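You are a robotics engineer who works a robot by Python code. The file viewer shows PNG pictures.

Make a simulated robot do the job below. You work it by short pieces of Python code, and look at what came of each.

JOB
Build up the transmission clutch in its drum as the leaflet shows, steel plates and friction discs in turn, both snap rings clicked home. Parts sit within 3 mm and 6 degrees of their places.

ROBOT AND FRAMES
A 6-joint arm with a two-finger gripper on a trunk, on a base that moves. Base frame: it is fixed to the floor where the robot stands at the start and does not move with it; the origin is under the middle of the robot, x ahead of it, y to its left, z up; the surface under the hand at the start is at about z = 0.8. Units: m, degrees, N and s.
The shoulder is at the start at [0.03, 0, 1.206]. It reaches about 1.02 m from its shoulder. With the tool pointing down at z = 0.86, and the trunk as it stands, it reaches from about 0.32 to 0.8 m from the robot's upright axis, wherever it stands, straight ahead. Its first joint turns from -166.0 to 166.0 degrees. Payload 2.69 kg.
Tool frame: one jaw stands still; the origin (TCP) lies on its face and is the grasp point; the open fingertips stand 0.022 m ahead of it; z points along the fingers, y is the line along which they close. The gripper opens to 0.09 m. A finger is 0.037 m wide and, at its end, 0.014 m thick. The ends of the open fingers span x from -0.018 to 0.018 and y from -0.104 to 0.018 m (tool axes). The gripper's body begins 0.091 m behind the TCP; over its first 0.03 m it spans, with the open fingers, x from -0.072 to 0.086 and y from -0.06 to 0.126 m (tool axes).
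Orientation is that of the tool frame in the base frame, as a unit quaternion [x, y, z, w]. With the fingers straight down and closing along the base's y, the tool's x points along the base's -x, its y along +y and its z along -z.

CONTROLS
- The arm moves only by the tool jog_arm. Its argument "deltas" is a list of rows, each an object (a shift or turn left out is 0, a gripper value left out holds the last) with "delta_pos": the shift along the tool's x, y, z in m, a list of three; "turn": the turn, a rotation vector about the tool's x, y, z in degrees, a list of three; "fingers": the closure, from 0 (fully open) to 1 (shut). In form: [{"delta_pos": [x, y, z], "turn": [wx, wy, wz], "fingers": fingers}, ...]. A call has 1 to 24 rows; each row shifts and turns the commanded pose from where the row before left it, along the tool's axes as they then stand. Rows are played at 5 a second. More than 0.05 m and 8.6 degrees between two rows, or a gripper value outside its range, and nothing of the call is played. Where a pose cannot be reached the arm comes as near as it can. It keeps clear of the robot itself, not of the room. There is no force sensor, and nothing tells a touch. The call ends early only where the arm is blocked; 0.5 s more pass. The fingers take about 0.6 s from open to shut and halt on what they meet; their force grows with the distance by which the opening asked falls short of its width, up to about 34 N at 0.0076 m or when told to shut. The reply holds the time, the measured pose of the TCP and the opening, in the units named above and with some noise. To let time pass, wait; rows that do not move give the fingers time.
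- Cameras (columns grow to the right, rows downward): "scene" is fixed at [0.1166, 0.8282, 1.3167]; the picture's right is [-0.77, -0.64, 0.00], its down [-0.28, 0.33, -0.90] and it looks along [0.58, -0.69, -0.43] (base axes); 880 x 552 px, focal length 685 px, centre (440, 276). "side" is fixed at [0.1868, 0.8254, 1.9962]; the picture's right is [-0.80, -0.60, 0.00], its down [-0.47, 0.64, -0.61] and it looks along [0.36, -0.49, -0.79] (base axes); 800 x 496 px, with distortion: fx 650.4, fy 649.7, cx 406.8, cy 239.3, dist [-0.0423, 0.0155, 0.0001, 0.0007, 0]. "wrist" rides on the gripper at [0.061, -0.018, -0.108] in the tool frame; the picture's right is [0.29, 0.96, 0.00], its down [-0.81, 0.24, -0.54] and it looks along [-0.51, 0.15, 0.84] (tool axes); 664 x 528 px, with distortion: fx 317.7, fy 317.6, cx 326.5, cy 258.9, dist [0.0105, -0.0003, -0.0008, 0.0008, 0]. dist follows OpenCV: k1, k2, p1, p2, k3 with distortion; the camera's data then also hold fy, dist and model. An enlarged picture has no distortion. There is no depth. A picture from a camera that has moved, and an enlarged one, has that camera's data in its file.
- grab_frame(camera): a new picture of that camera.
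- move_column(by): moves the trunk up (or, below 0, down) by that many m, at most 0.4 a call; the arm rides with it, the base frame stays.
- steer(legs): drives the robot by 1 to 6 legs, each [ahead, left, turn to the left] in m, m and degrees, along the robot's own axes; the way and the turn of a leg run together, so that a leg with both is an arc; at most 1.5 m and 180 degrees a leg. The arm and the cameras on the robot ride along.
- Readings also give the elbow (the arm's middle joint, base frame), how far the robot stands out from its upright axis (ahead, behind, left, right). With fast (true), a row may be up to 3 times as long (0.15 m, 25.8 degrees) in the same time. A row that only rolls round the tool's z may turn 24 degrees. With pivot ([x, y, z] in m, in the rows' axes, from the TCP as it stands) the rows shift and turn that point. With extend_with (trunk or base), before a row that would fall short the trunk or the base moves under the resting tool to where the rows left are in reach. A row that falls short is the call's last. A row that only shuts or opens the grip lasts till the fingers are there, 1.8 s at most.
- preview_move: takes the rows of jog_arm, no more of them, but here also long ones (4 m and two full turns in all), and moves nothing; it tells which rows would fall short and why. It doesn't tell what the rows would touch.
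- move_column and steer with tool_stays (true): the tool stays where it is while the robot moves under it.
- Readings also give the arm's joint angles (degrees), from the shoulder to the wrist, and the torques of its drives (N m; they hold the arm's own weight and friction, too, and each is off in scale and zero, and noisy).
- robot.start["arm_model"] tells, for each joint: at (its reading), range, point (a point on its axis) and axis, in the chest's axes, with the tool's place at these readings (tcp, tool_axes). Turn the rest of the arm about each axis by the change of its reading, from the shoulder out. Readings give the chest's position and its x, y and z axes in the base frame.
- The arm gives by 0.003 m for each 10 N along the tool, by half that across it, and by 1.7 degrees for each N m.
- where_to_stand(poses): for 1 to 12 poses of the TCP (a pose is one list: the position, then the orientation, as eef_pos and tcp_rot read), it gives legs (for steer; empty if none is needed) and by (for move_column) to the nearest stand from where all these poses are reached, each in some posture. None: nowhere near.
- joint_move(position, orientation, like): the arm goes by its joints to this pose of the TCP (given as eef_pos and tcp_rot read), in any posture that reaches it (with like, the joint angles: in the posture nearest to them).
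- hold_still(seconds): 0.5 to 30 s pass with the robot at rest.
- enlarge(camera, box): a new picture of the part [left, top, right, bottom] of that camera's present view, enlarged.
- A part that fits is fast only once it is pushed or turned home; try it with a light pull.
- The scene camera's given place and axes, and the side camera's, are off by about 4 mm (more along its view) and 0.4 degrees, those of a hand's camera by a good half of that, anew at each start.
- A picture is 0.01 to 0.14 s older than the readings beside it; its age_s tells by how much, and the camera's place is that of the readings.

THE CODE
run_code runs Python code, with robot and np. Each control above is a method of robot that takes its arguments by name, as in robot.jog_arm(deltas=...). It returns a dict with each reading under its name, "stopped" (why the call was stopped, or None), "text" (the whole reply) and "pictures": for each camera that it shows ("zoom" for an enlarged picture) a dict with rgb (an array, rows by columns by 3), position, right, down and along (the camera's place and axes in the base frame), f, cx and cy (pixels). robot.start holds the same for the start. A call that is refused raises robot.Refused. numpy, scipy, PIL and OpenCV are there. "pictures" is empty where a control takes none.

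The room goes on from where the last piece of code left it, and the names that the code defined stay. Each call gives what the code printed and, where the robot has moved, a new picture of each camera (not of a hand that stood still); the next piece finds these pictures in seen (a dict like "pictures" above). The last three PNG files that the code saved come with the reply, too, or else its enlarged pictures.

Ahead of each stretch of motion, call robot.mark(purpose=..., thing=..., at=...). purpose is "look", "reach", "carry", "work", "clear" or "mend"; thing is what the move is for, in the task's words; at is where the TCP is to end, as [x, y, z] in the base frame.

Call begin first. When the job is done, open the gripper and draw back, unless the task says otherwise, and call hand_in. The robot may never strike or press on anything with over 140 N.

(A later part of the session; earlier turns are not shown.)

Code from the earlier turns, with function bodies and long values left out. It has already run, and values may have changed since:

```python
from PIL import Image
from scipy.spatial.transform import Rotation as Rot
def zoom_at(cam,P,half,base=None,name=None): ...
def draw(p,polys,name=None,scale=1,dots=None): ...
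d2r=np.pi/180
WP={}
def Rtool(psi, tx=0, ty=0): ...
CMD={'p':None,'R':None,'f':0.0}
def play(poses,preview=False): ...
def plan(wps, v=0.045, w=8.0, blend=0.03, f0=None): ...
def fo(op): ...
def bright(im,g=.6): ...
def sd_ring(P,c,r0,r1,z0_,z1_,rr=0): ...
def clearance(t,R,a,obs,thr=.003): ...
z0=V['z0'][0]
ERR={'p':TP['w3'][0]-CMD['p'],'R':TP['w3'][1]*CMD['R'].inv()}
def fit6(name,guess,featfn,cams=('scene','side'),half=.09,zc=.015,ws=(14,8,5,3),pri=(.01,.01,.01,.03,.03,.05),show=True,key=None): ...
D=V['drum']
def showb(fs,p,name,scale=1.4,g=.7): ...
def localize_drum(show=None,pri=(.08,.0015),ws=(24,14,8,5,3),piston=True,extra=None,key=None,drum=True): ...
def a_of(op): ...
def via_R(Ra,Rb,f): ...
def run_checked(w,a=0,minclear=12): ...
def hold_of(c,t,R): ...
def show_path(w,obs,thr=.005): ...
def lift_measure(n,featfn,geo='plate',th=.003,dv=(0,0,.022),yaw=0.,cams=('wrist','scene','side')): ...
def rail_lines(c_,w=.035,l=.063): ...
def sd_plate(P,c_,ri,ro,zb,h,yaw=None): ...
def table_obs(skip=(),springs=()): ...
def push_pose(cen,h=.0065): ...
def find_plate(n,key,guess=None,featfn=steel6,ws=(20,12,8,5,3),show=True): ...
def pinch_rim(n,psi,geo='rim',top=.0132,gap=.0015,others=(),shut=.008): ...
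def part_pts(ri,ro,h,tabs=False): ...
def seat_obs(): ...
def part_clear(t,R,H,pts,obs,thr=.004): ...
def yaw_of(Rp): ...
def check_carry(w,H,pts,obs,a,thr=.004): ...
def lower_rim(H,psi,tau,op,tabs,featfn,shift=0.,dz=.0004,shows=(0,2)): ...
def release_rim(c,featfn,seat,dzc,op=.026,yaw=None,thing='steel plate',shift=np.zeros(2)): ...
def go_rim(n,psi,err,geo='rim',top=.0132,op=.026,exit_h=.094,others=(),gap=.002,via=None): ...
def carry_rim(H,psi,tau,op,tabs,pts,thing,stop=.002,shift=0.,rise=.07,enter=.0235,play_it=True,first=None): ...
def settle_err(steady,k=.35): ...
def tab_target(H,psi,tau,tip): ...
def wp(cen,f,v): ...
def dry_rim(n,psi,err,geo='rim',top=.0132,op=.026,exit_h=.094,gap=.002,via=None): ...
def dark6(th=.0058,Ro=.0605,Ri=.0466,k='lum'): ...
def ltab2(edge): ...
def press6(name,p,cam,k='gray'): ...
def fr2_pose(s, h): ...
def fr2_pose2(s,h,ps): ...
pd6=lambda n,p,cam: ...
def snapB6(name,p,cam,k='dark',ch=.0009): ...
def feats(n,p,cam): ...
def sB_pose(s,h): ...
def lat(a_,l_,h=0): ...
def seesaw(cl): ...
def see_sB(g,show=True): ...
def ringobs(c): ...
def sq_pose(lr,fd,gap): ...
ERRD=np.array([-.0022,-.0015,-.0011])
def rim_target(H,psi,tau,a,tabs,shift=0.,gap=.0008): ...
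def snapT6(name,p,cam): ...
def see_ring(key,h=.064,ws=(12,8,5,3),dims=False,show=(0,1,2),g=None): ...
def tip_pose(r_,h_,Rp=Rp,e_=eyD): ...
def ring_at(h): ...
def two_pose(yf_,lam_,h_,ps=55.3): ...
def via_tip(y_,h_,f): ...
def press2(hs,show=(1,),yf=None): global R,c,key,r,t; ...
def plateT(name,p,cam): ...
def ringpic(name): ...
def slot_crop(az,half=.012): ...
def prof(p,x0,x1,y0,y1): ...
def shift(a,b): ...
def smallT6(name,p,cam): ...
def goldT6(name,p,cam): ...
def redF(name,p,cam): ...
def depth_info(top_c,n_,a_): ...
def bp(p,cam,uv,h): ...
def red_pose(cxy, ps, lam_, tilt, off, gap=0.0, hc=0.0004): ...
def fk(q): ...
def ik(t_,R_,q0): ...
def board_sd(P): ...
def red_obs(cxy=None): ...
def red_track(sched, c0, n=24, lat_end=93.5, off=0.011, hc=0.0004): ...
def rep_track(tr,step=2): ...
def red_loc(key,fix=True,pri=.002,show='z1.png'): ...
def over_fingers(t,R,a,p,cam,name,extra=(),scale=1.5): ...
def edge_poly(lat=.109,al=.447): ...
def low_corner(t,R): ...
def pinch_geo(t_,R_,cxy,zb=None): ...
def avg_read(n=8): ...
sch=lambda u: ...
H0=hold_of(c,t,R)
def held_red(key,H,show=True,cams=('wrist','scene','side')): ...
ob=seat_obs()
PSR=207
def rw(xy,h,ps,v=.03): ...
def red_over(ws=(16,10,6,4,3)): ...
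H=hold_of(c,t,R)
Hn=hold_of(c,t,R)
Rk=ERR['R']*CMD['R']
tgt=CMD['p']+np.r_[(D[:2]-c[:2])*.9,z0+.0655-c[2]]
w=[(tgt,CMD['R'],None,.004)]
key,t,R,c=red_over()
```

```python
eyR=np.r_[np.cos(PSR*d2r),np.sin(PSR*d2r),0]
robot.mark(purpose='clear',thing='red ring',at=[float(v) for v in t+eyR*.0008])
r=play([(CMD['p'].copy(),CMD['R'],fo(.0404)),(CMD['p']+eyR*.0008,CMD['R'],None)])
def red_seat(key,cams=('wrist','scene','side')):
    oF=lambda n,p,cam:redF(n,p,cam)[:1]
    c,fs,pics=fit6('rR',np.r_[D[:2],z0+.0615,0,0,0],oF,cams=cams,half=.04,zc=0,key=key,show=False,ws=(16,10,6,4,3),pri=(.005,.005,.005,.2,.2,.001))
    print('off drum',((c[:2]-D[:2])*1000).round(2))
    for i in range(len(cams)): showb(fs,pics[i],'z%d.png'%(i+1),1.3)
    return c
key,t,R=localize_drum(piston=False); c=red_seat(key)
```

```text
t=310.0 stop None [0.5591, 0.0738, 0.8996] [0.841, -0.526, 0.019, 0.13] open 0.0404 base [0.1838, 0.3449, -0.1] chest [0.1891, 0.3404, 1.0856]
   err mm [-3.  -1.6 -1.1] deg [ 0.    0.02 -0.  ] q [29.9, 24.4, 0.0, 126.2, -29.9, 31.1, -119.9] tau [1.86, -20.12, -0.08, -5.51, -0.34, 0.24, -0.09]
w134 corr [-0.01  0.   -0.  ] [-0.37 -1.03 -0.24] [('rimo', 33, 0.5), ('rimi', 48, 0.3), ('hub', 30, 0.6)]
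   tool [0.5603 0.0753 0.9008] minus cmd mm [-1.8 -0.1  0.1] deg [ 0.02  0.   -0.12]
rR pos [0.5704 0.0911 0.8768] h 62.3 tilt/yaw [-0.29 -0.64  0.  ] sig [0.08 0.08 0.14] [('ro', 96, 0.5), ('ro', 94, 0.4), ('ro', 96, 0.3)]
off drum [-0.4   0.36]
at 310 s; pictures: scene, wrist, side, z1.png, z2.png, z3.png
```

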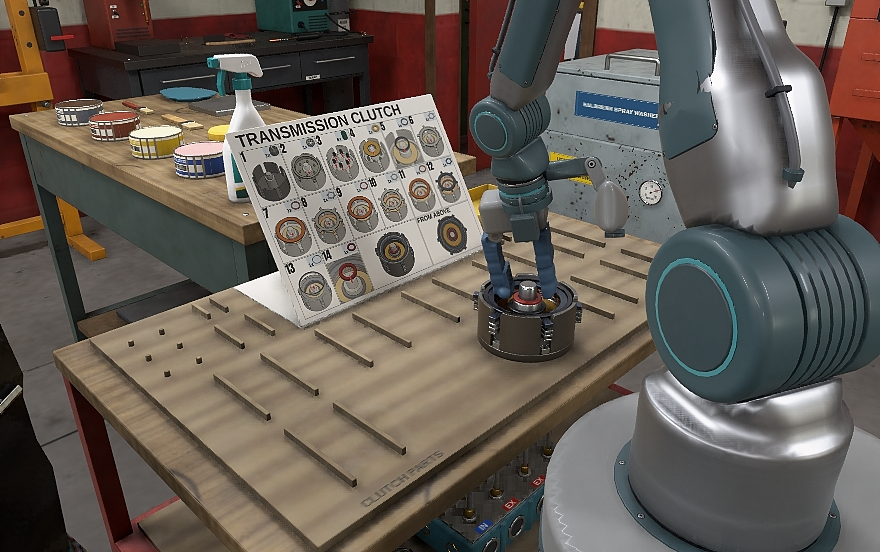

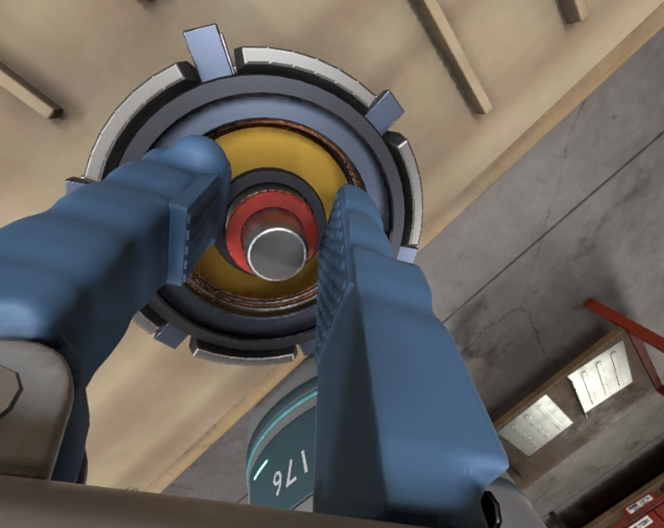

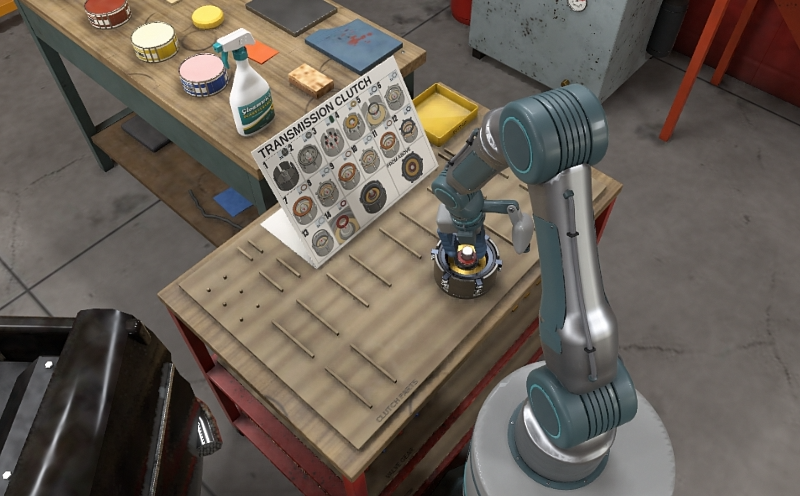

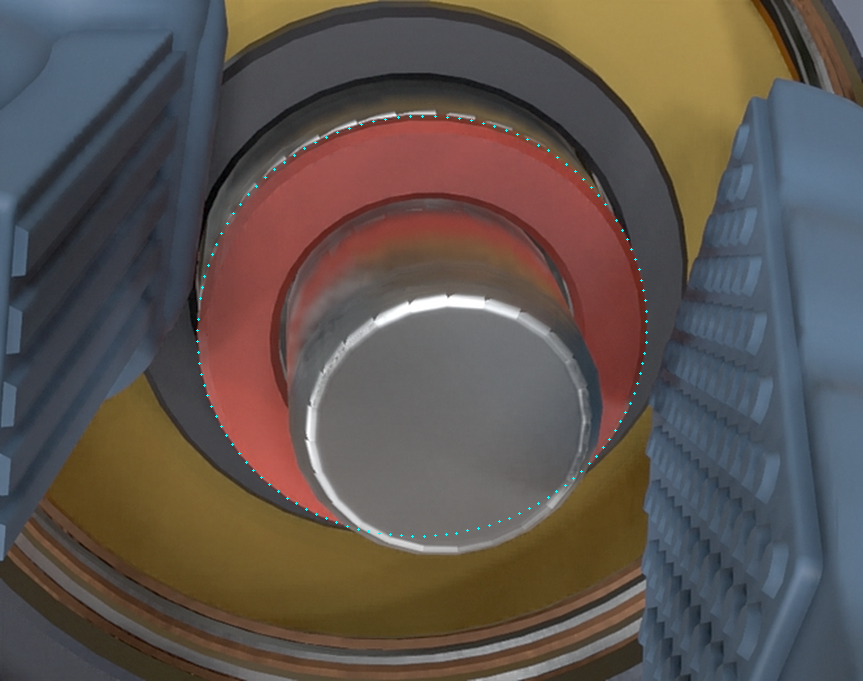

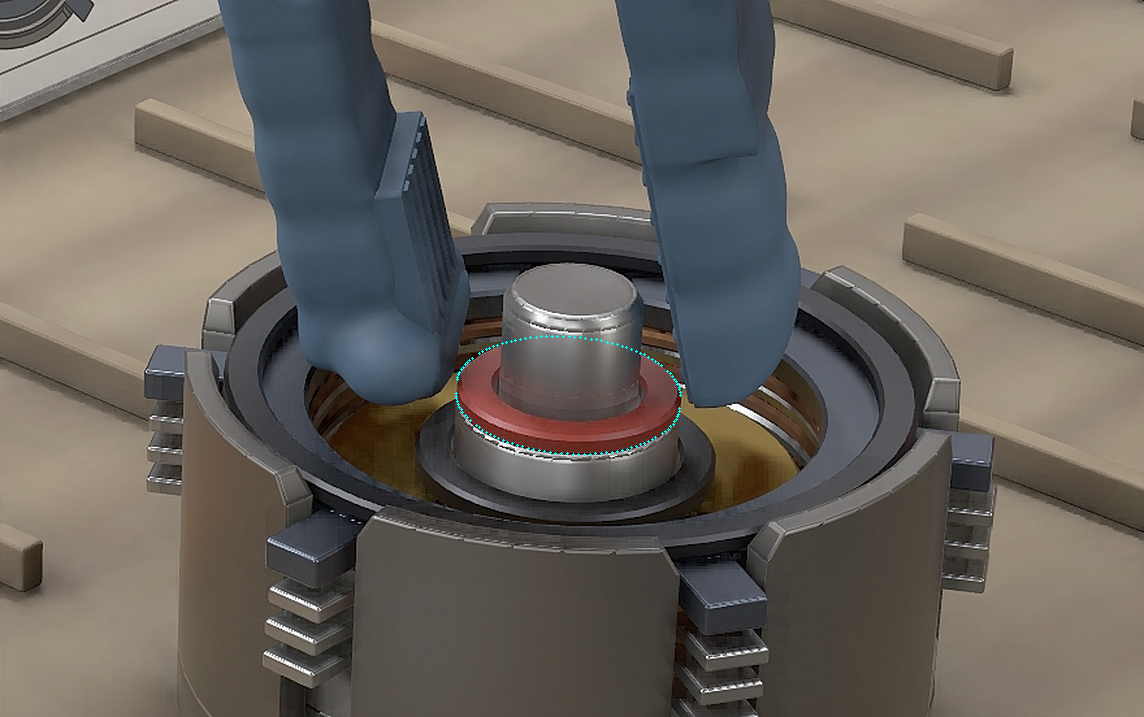

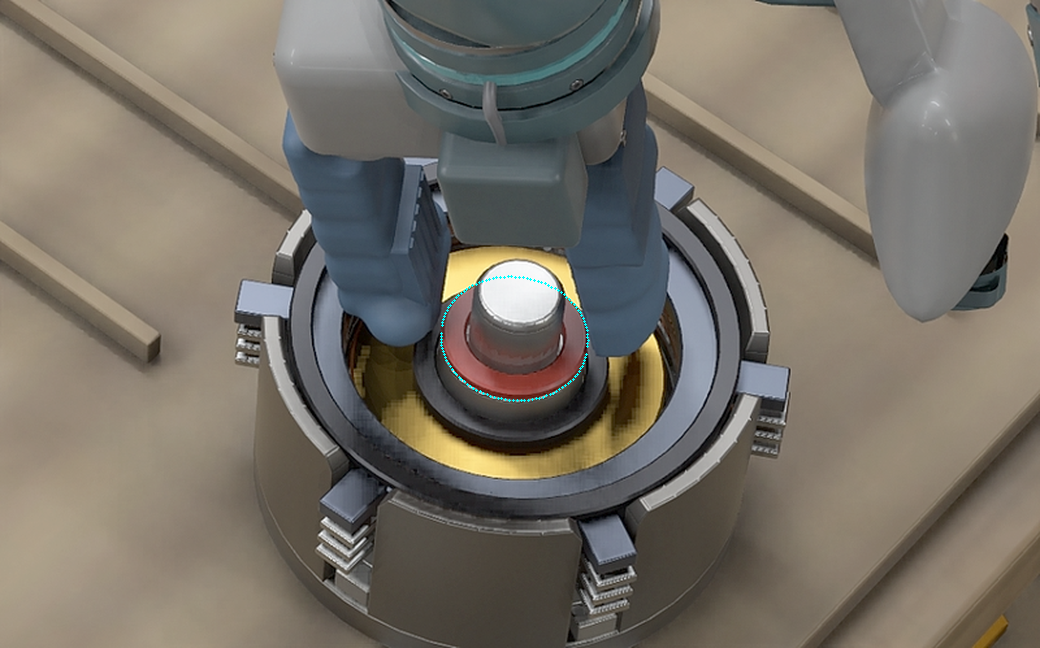

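```python
pc_=CMD['p'].copy(); Rup=Rtool(PSR,-5)
w=[(pc_+[0,0,.012],CMD['R'],None,.008),(pc_+[0,0,.035],CMD['R'],None,.02),(pc_+[-.015,-.01,.125],via_R(CMD['R'],Rup,.6),0.0,.03)]
ob['red']=lambda P:sd_ring(P,D,.013,.02,z0+.062,z0+.066); show_path(w,ob,.003)
robot.mark(purpose='clear',thing='red ring',at=[float(v) for v in w[-1][0]+ERR['p']])
r=run_checked(w,33)
key,t,R=localize_drum(piston=False)
c=red_seat(key); cB_=see_ring(key,show=())
for i,cam in enumerate(('wrist','scene','side')):
    p=zoom_at(cam,np.r_[D[:2],z0+.045],.1,base=WP[key]['full'] if cam=='wrist' else None); q=dict(p); q['rgb']=bright(p['rgb'],.7); draw(q,[],'z%d.png'%(i+1),1.5)
```

```text
71.7 40.4 {'fpad-red': 2.9, 'ttip-red': 1.9}
[72, 81, 98, 123, 151, 179, 192]
leaflet ((173, 'fingers'), 0.462)
7 rows: every row is in reach
t=312.0 stop None [0.5437, 0.0622, 1.0257] [0.848, -0.525, -0.008, 0.074] open 0.0904 base [0.1838, 0.3449, -0.1] chest [0.1888, 0.3404, 1.0855]
   err mm [-3.4 -3.2  0. ] deg [ 0.15  0.16 -0.12] q [35.6, 11.2, 0.0, 119.4, -11.2, 50.0, -144.9] tau [1.31, -17.28, -0.13, -7.81, -0.37, 0.13, -0.06]
w135 corr [-0.    0.01  0.  ] [-0.57  0.35 -0.33] [('rimo', 43, 0.5), ('rimi', 67, 0.4), ('hub', 32, 1.0)]
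   tool [0.5456 0.0643 1.0258] minus cmd mm [-1.5 -1.1  0.1] deg [ 0.04  0.14 -0.08]
rR pos [0.5703 0.0911 0.8769] h 62.4 tilt/yaw [-0.46 -0.67  0.  ] sig [0.07 0.09 0.15] [('ro', 118, 0.9), ('ro', 94, 0.3), ('ro', 97, 0.5)]
off drum [-0.44  0.36]
hp6 pos [0.5705 0.0908 0.8777] h 63.2 tilt/yaw [0.11 0.11 0.  ] sig [0.07 0.08 0.1 ] [('To', 91, 0.2), ('Ti', 53, 0.2), ('To', 63, 0.1), ('Ti', 69, 0.3), ('To', 114, 0.2), ('Ti', 103, 0.3)]
off [-0.31  0.15] h 63.18 tilt [0.11 0.11]
at 312 s; pictures: scene, wrist, side, z1.png, z2.png, z3.png
```

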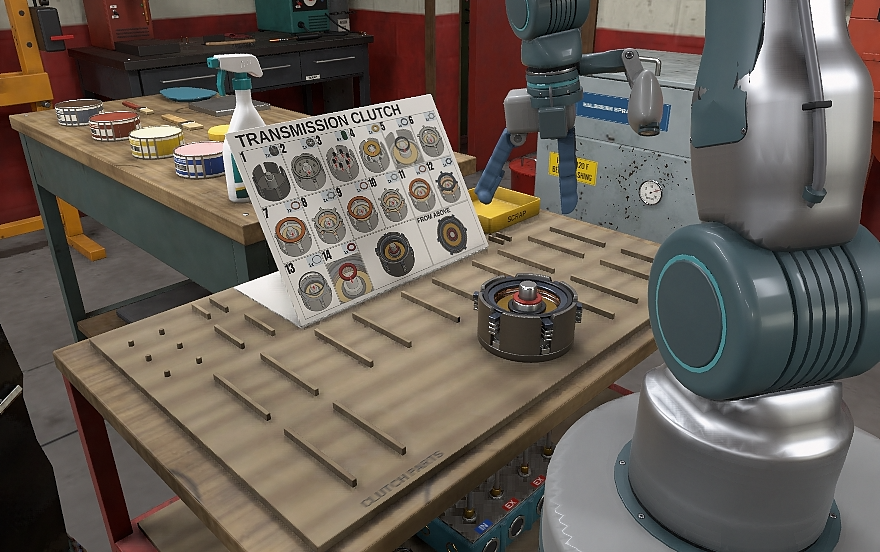

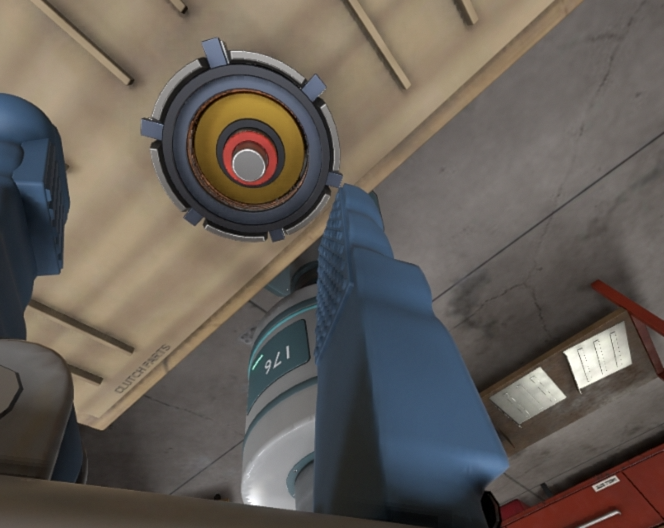

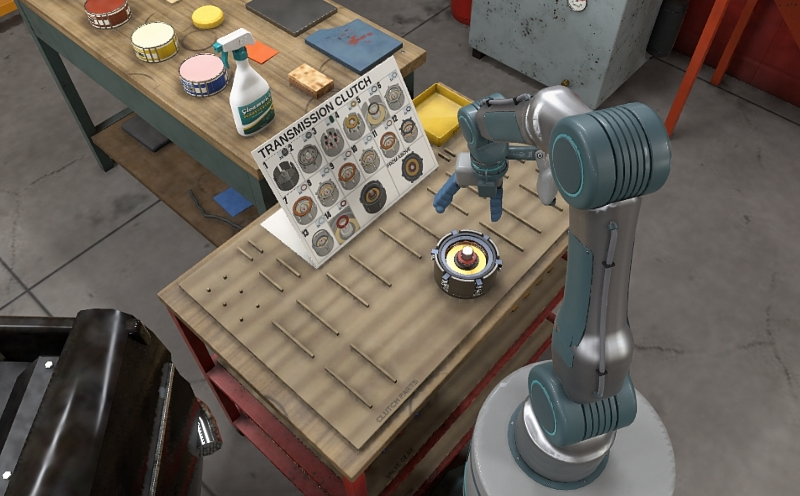

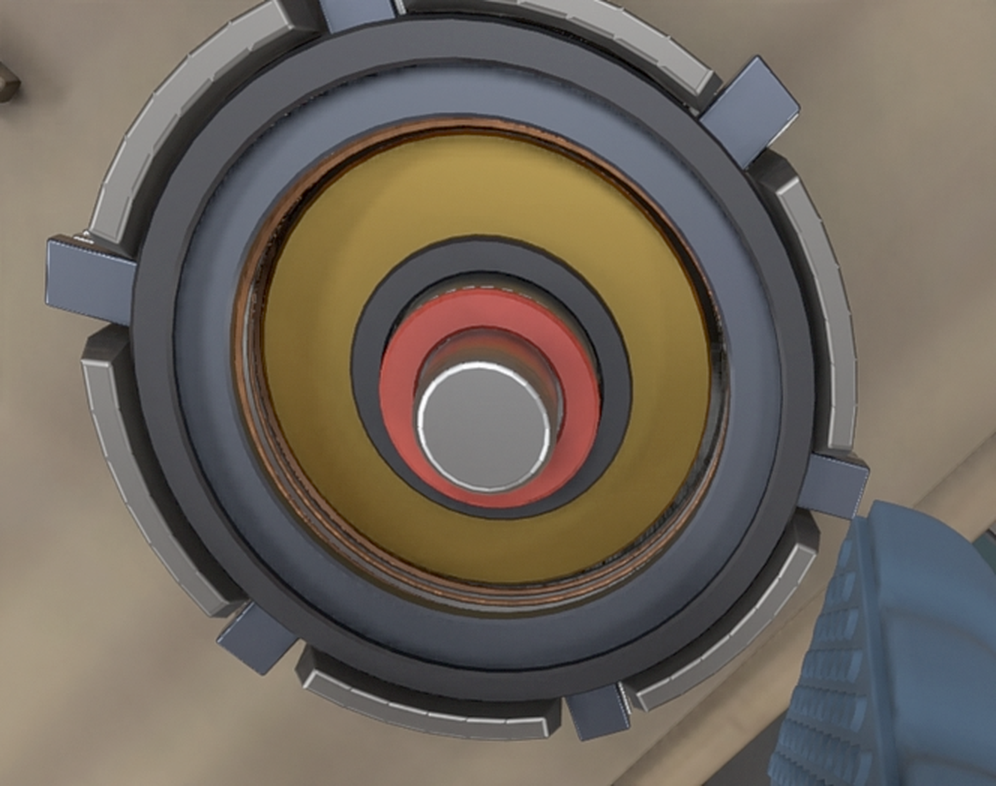

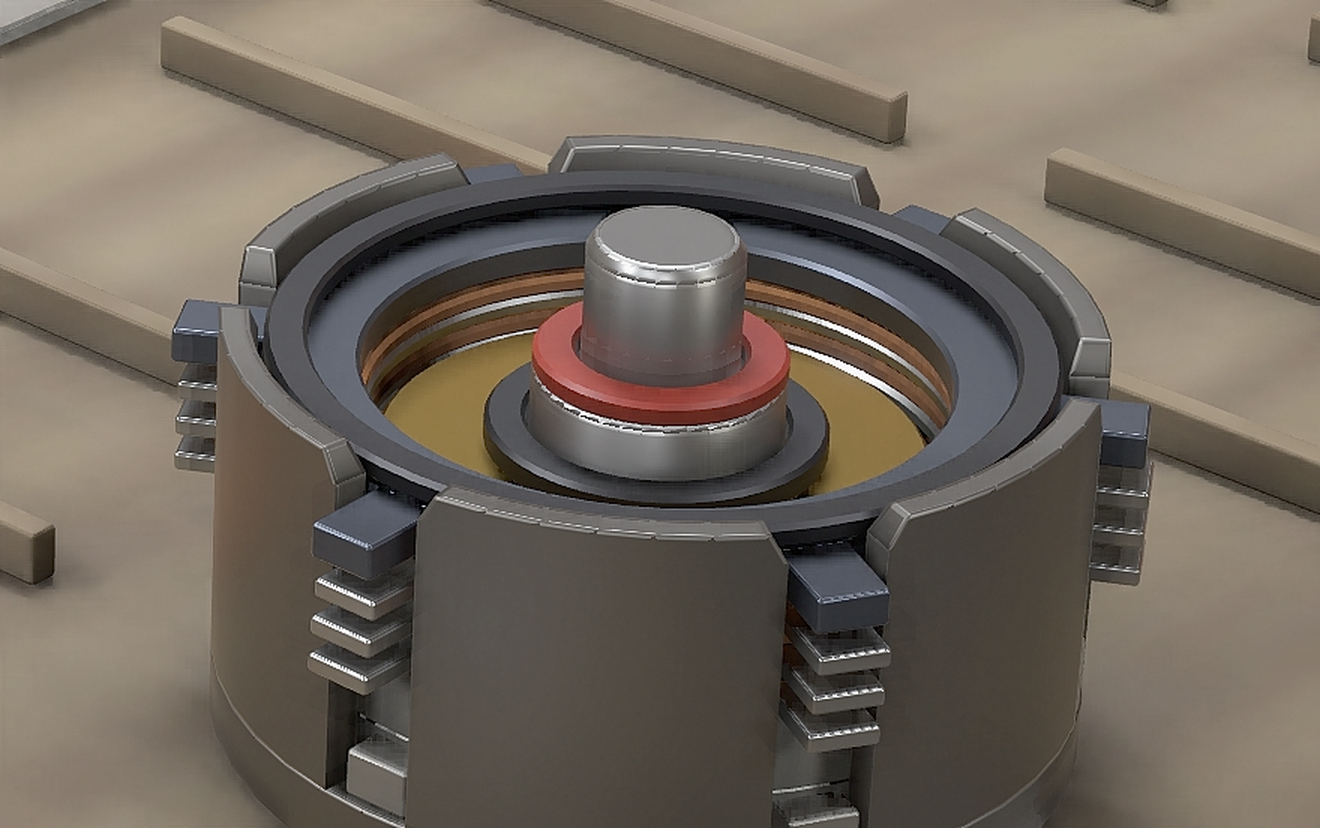

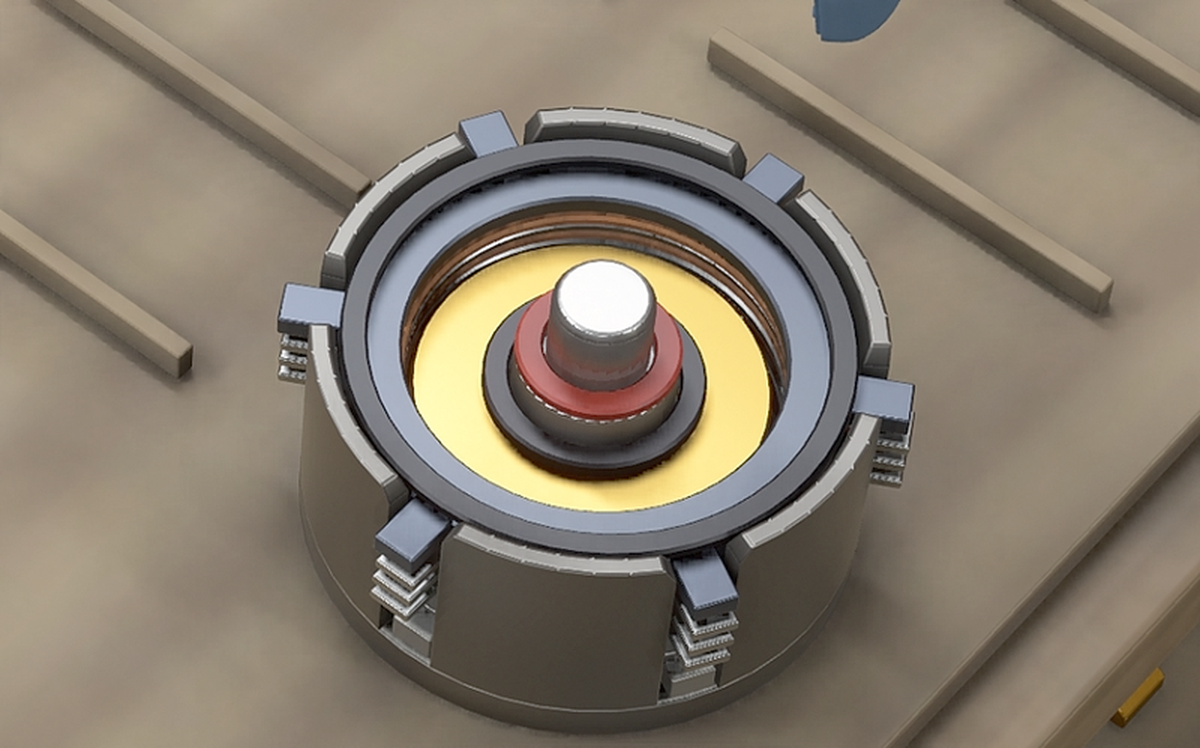

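```python
for cam in('scene','side'):
    a=robot.start['pictures'][cam]['rgb']; b=robot.grab_frame(camera=cam)['pictures'][cam]['rgb']
    Image.fromarray(np.vstack([a,b])).save('cmp_%s.png'%cam)
```

```text
at 312 s; pictures: cmp_scene.png, cmp_side.png
```

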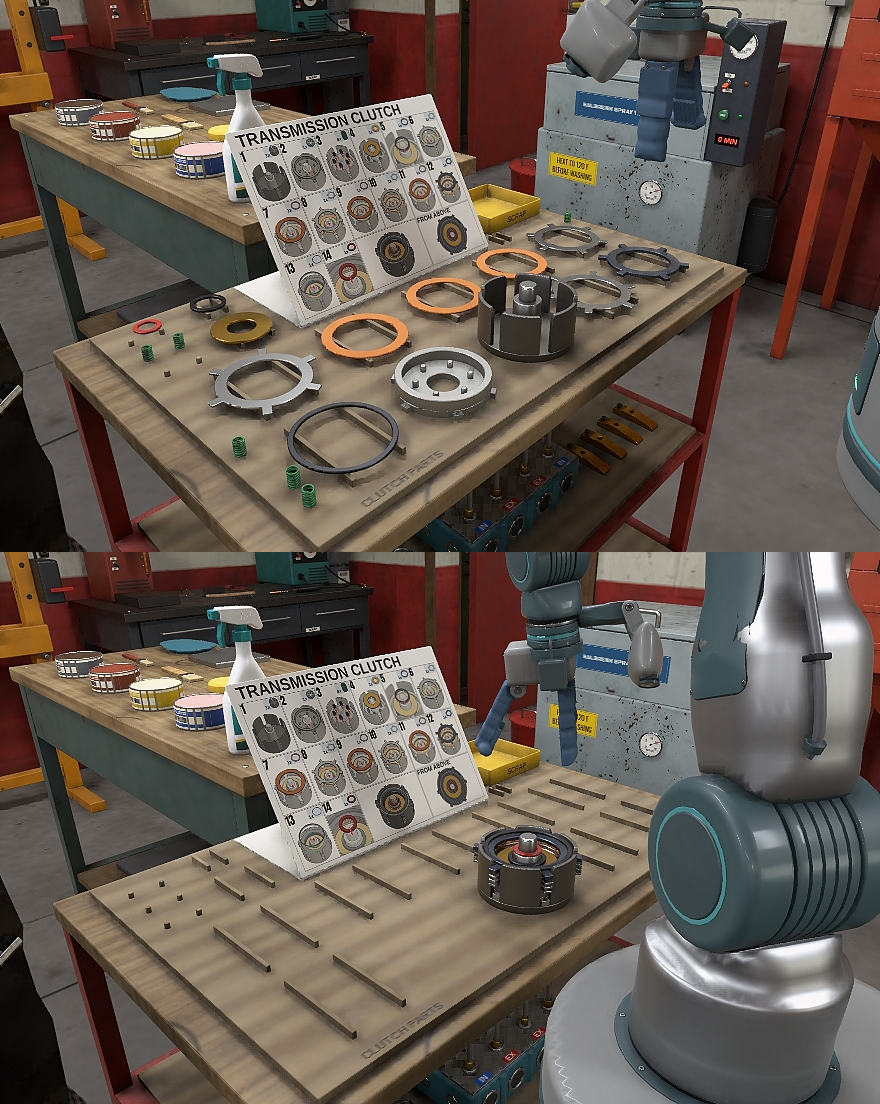

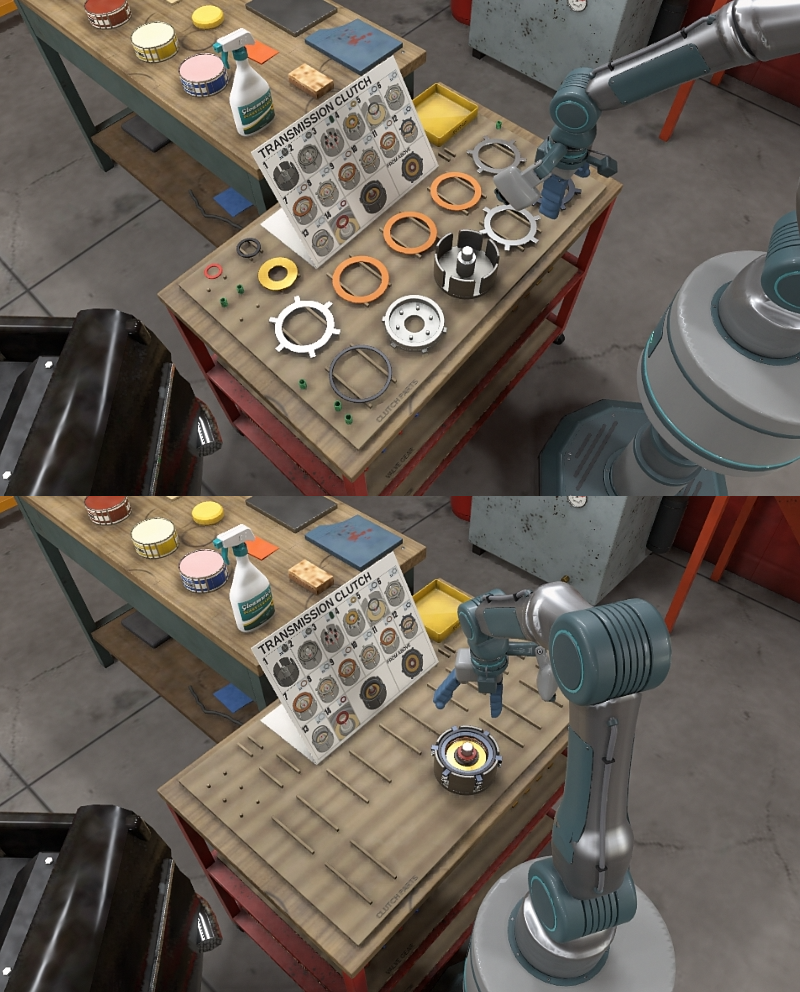

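Request:
hand_in()

```text
Handed in.
```

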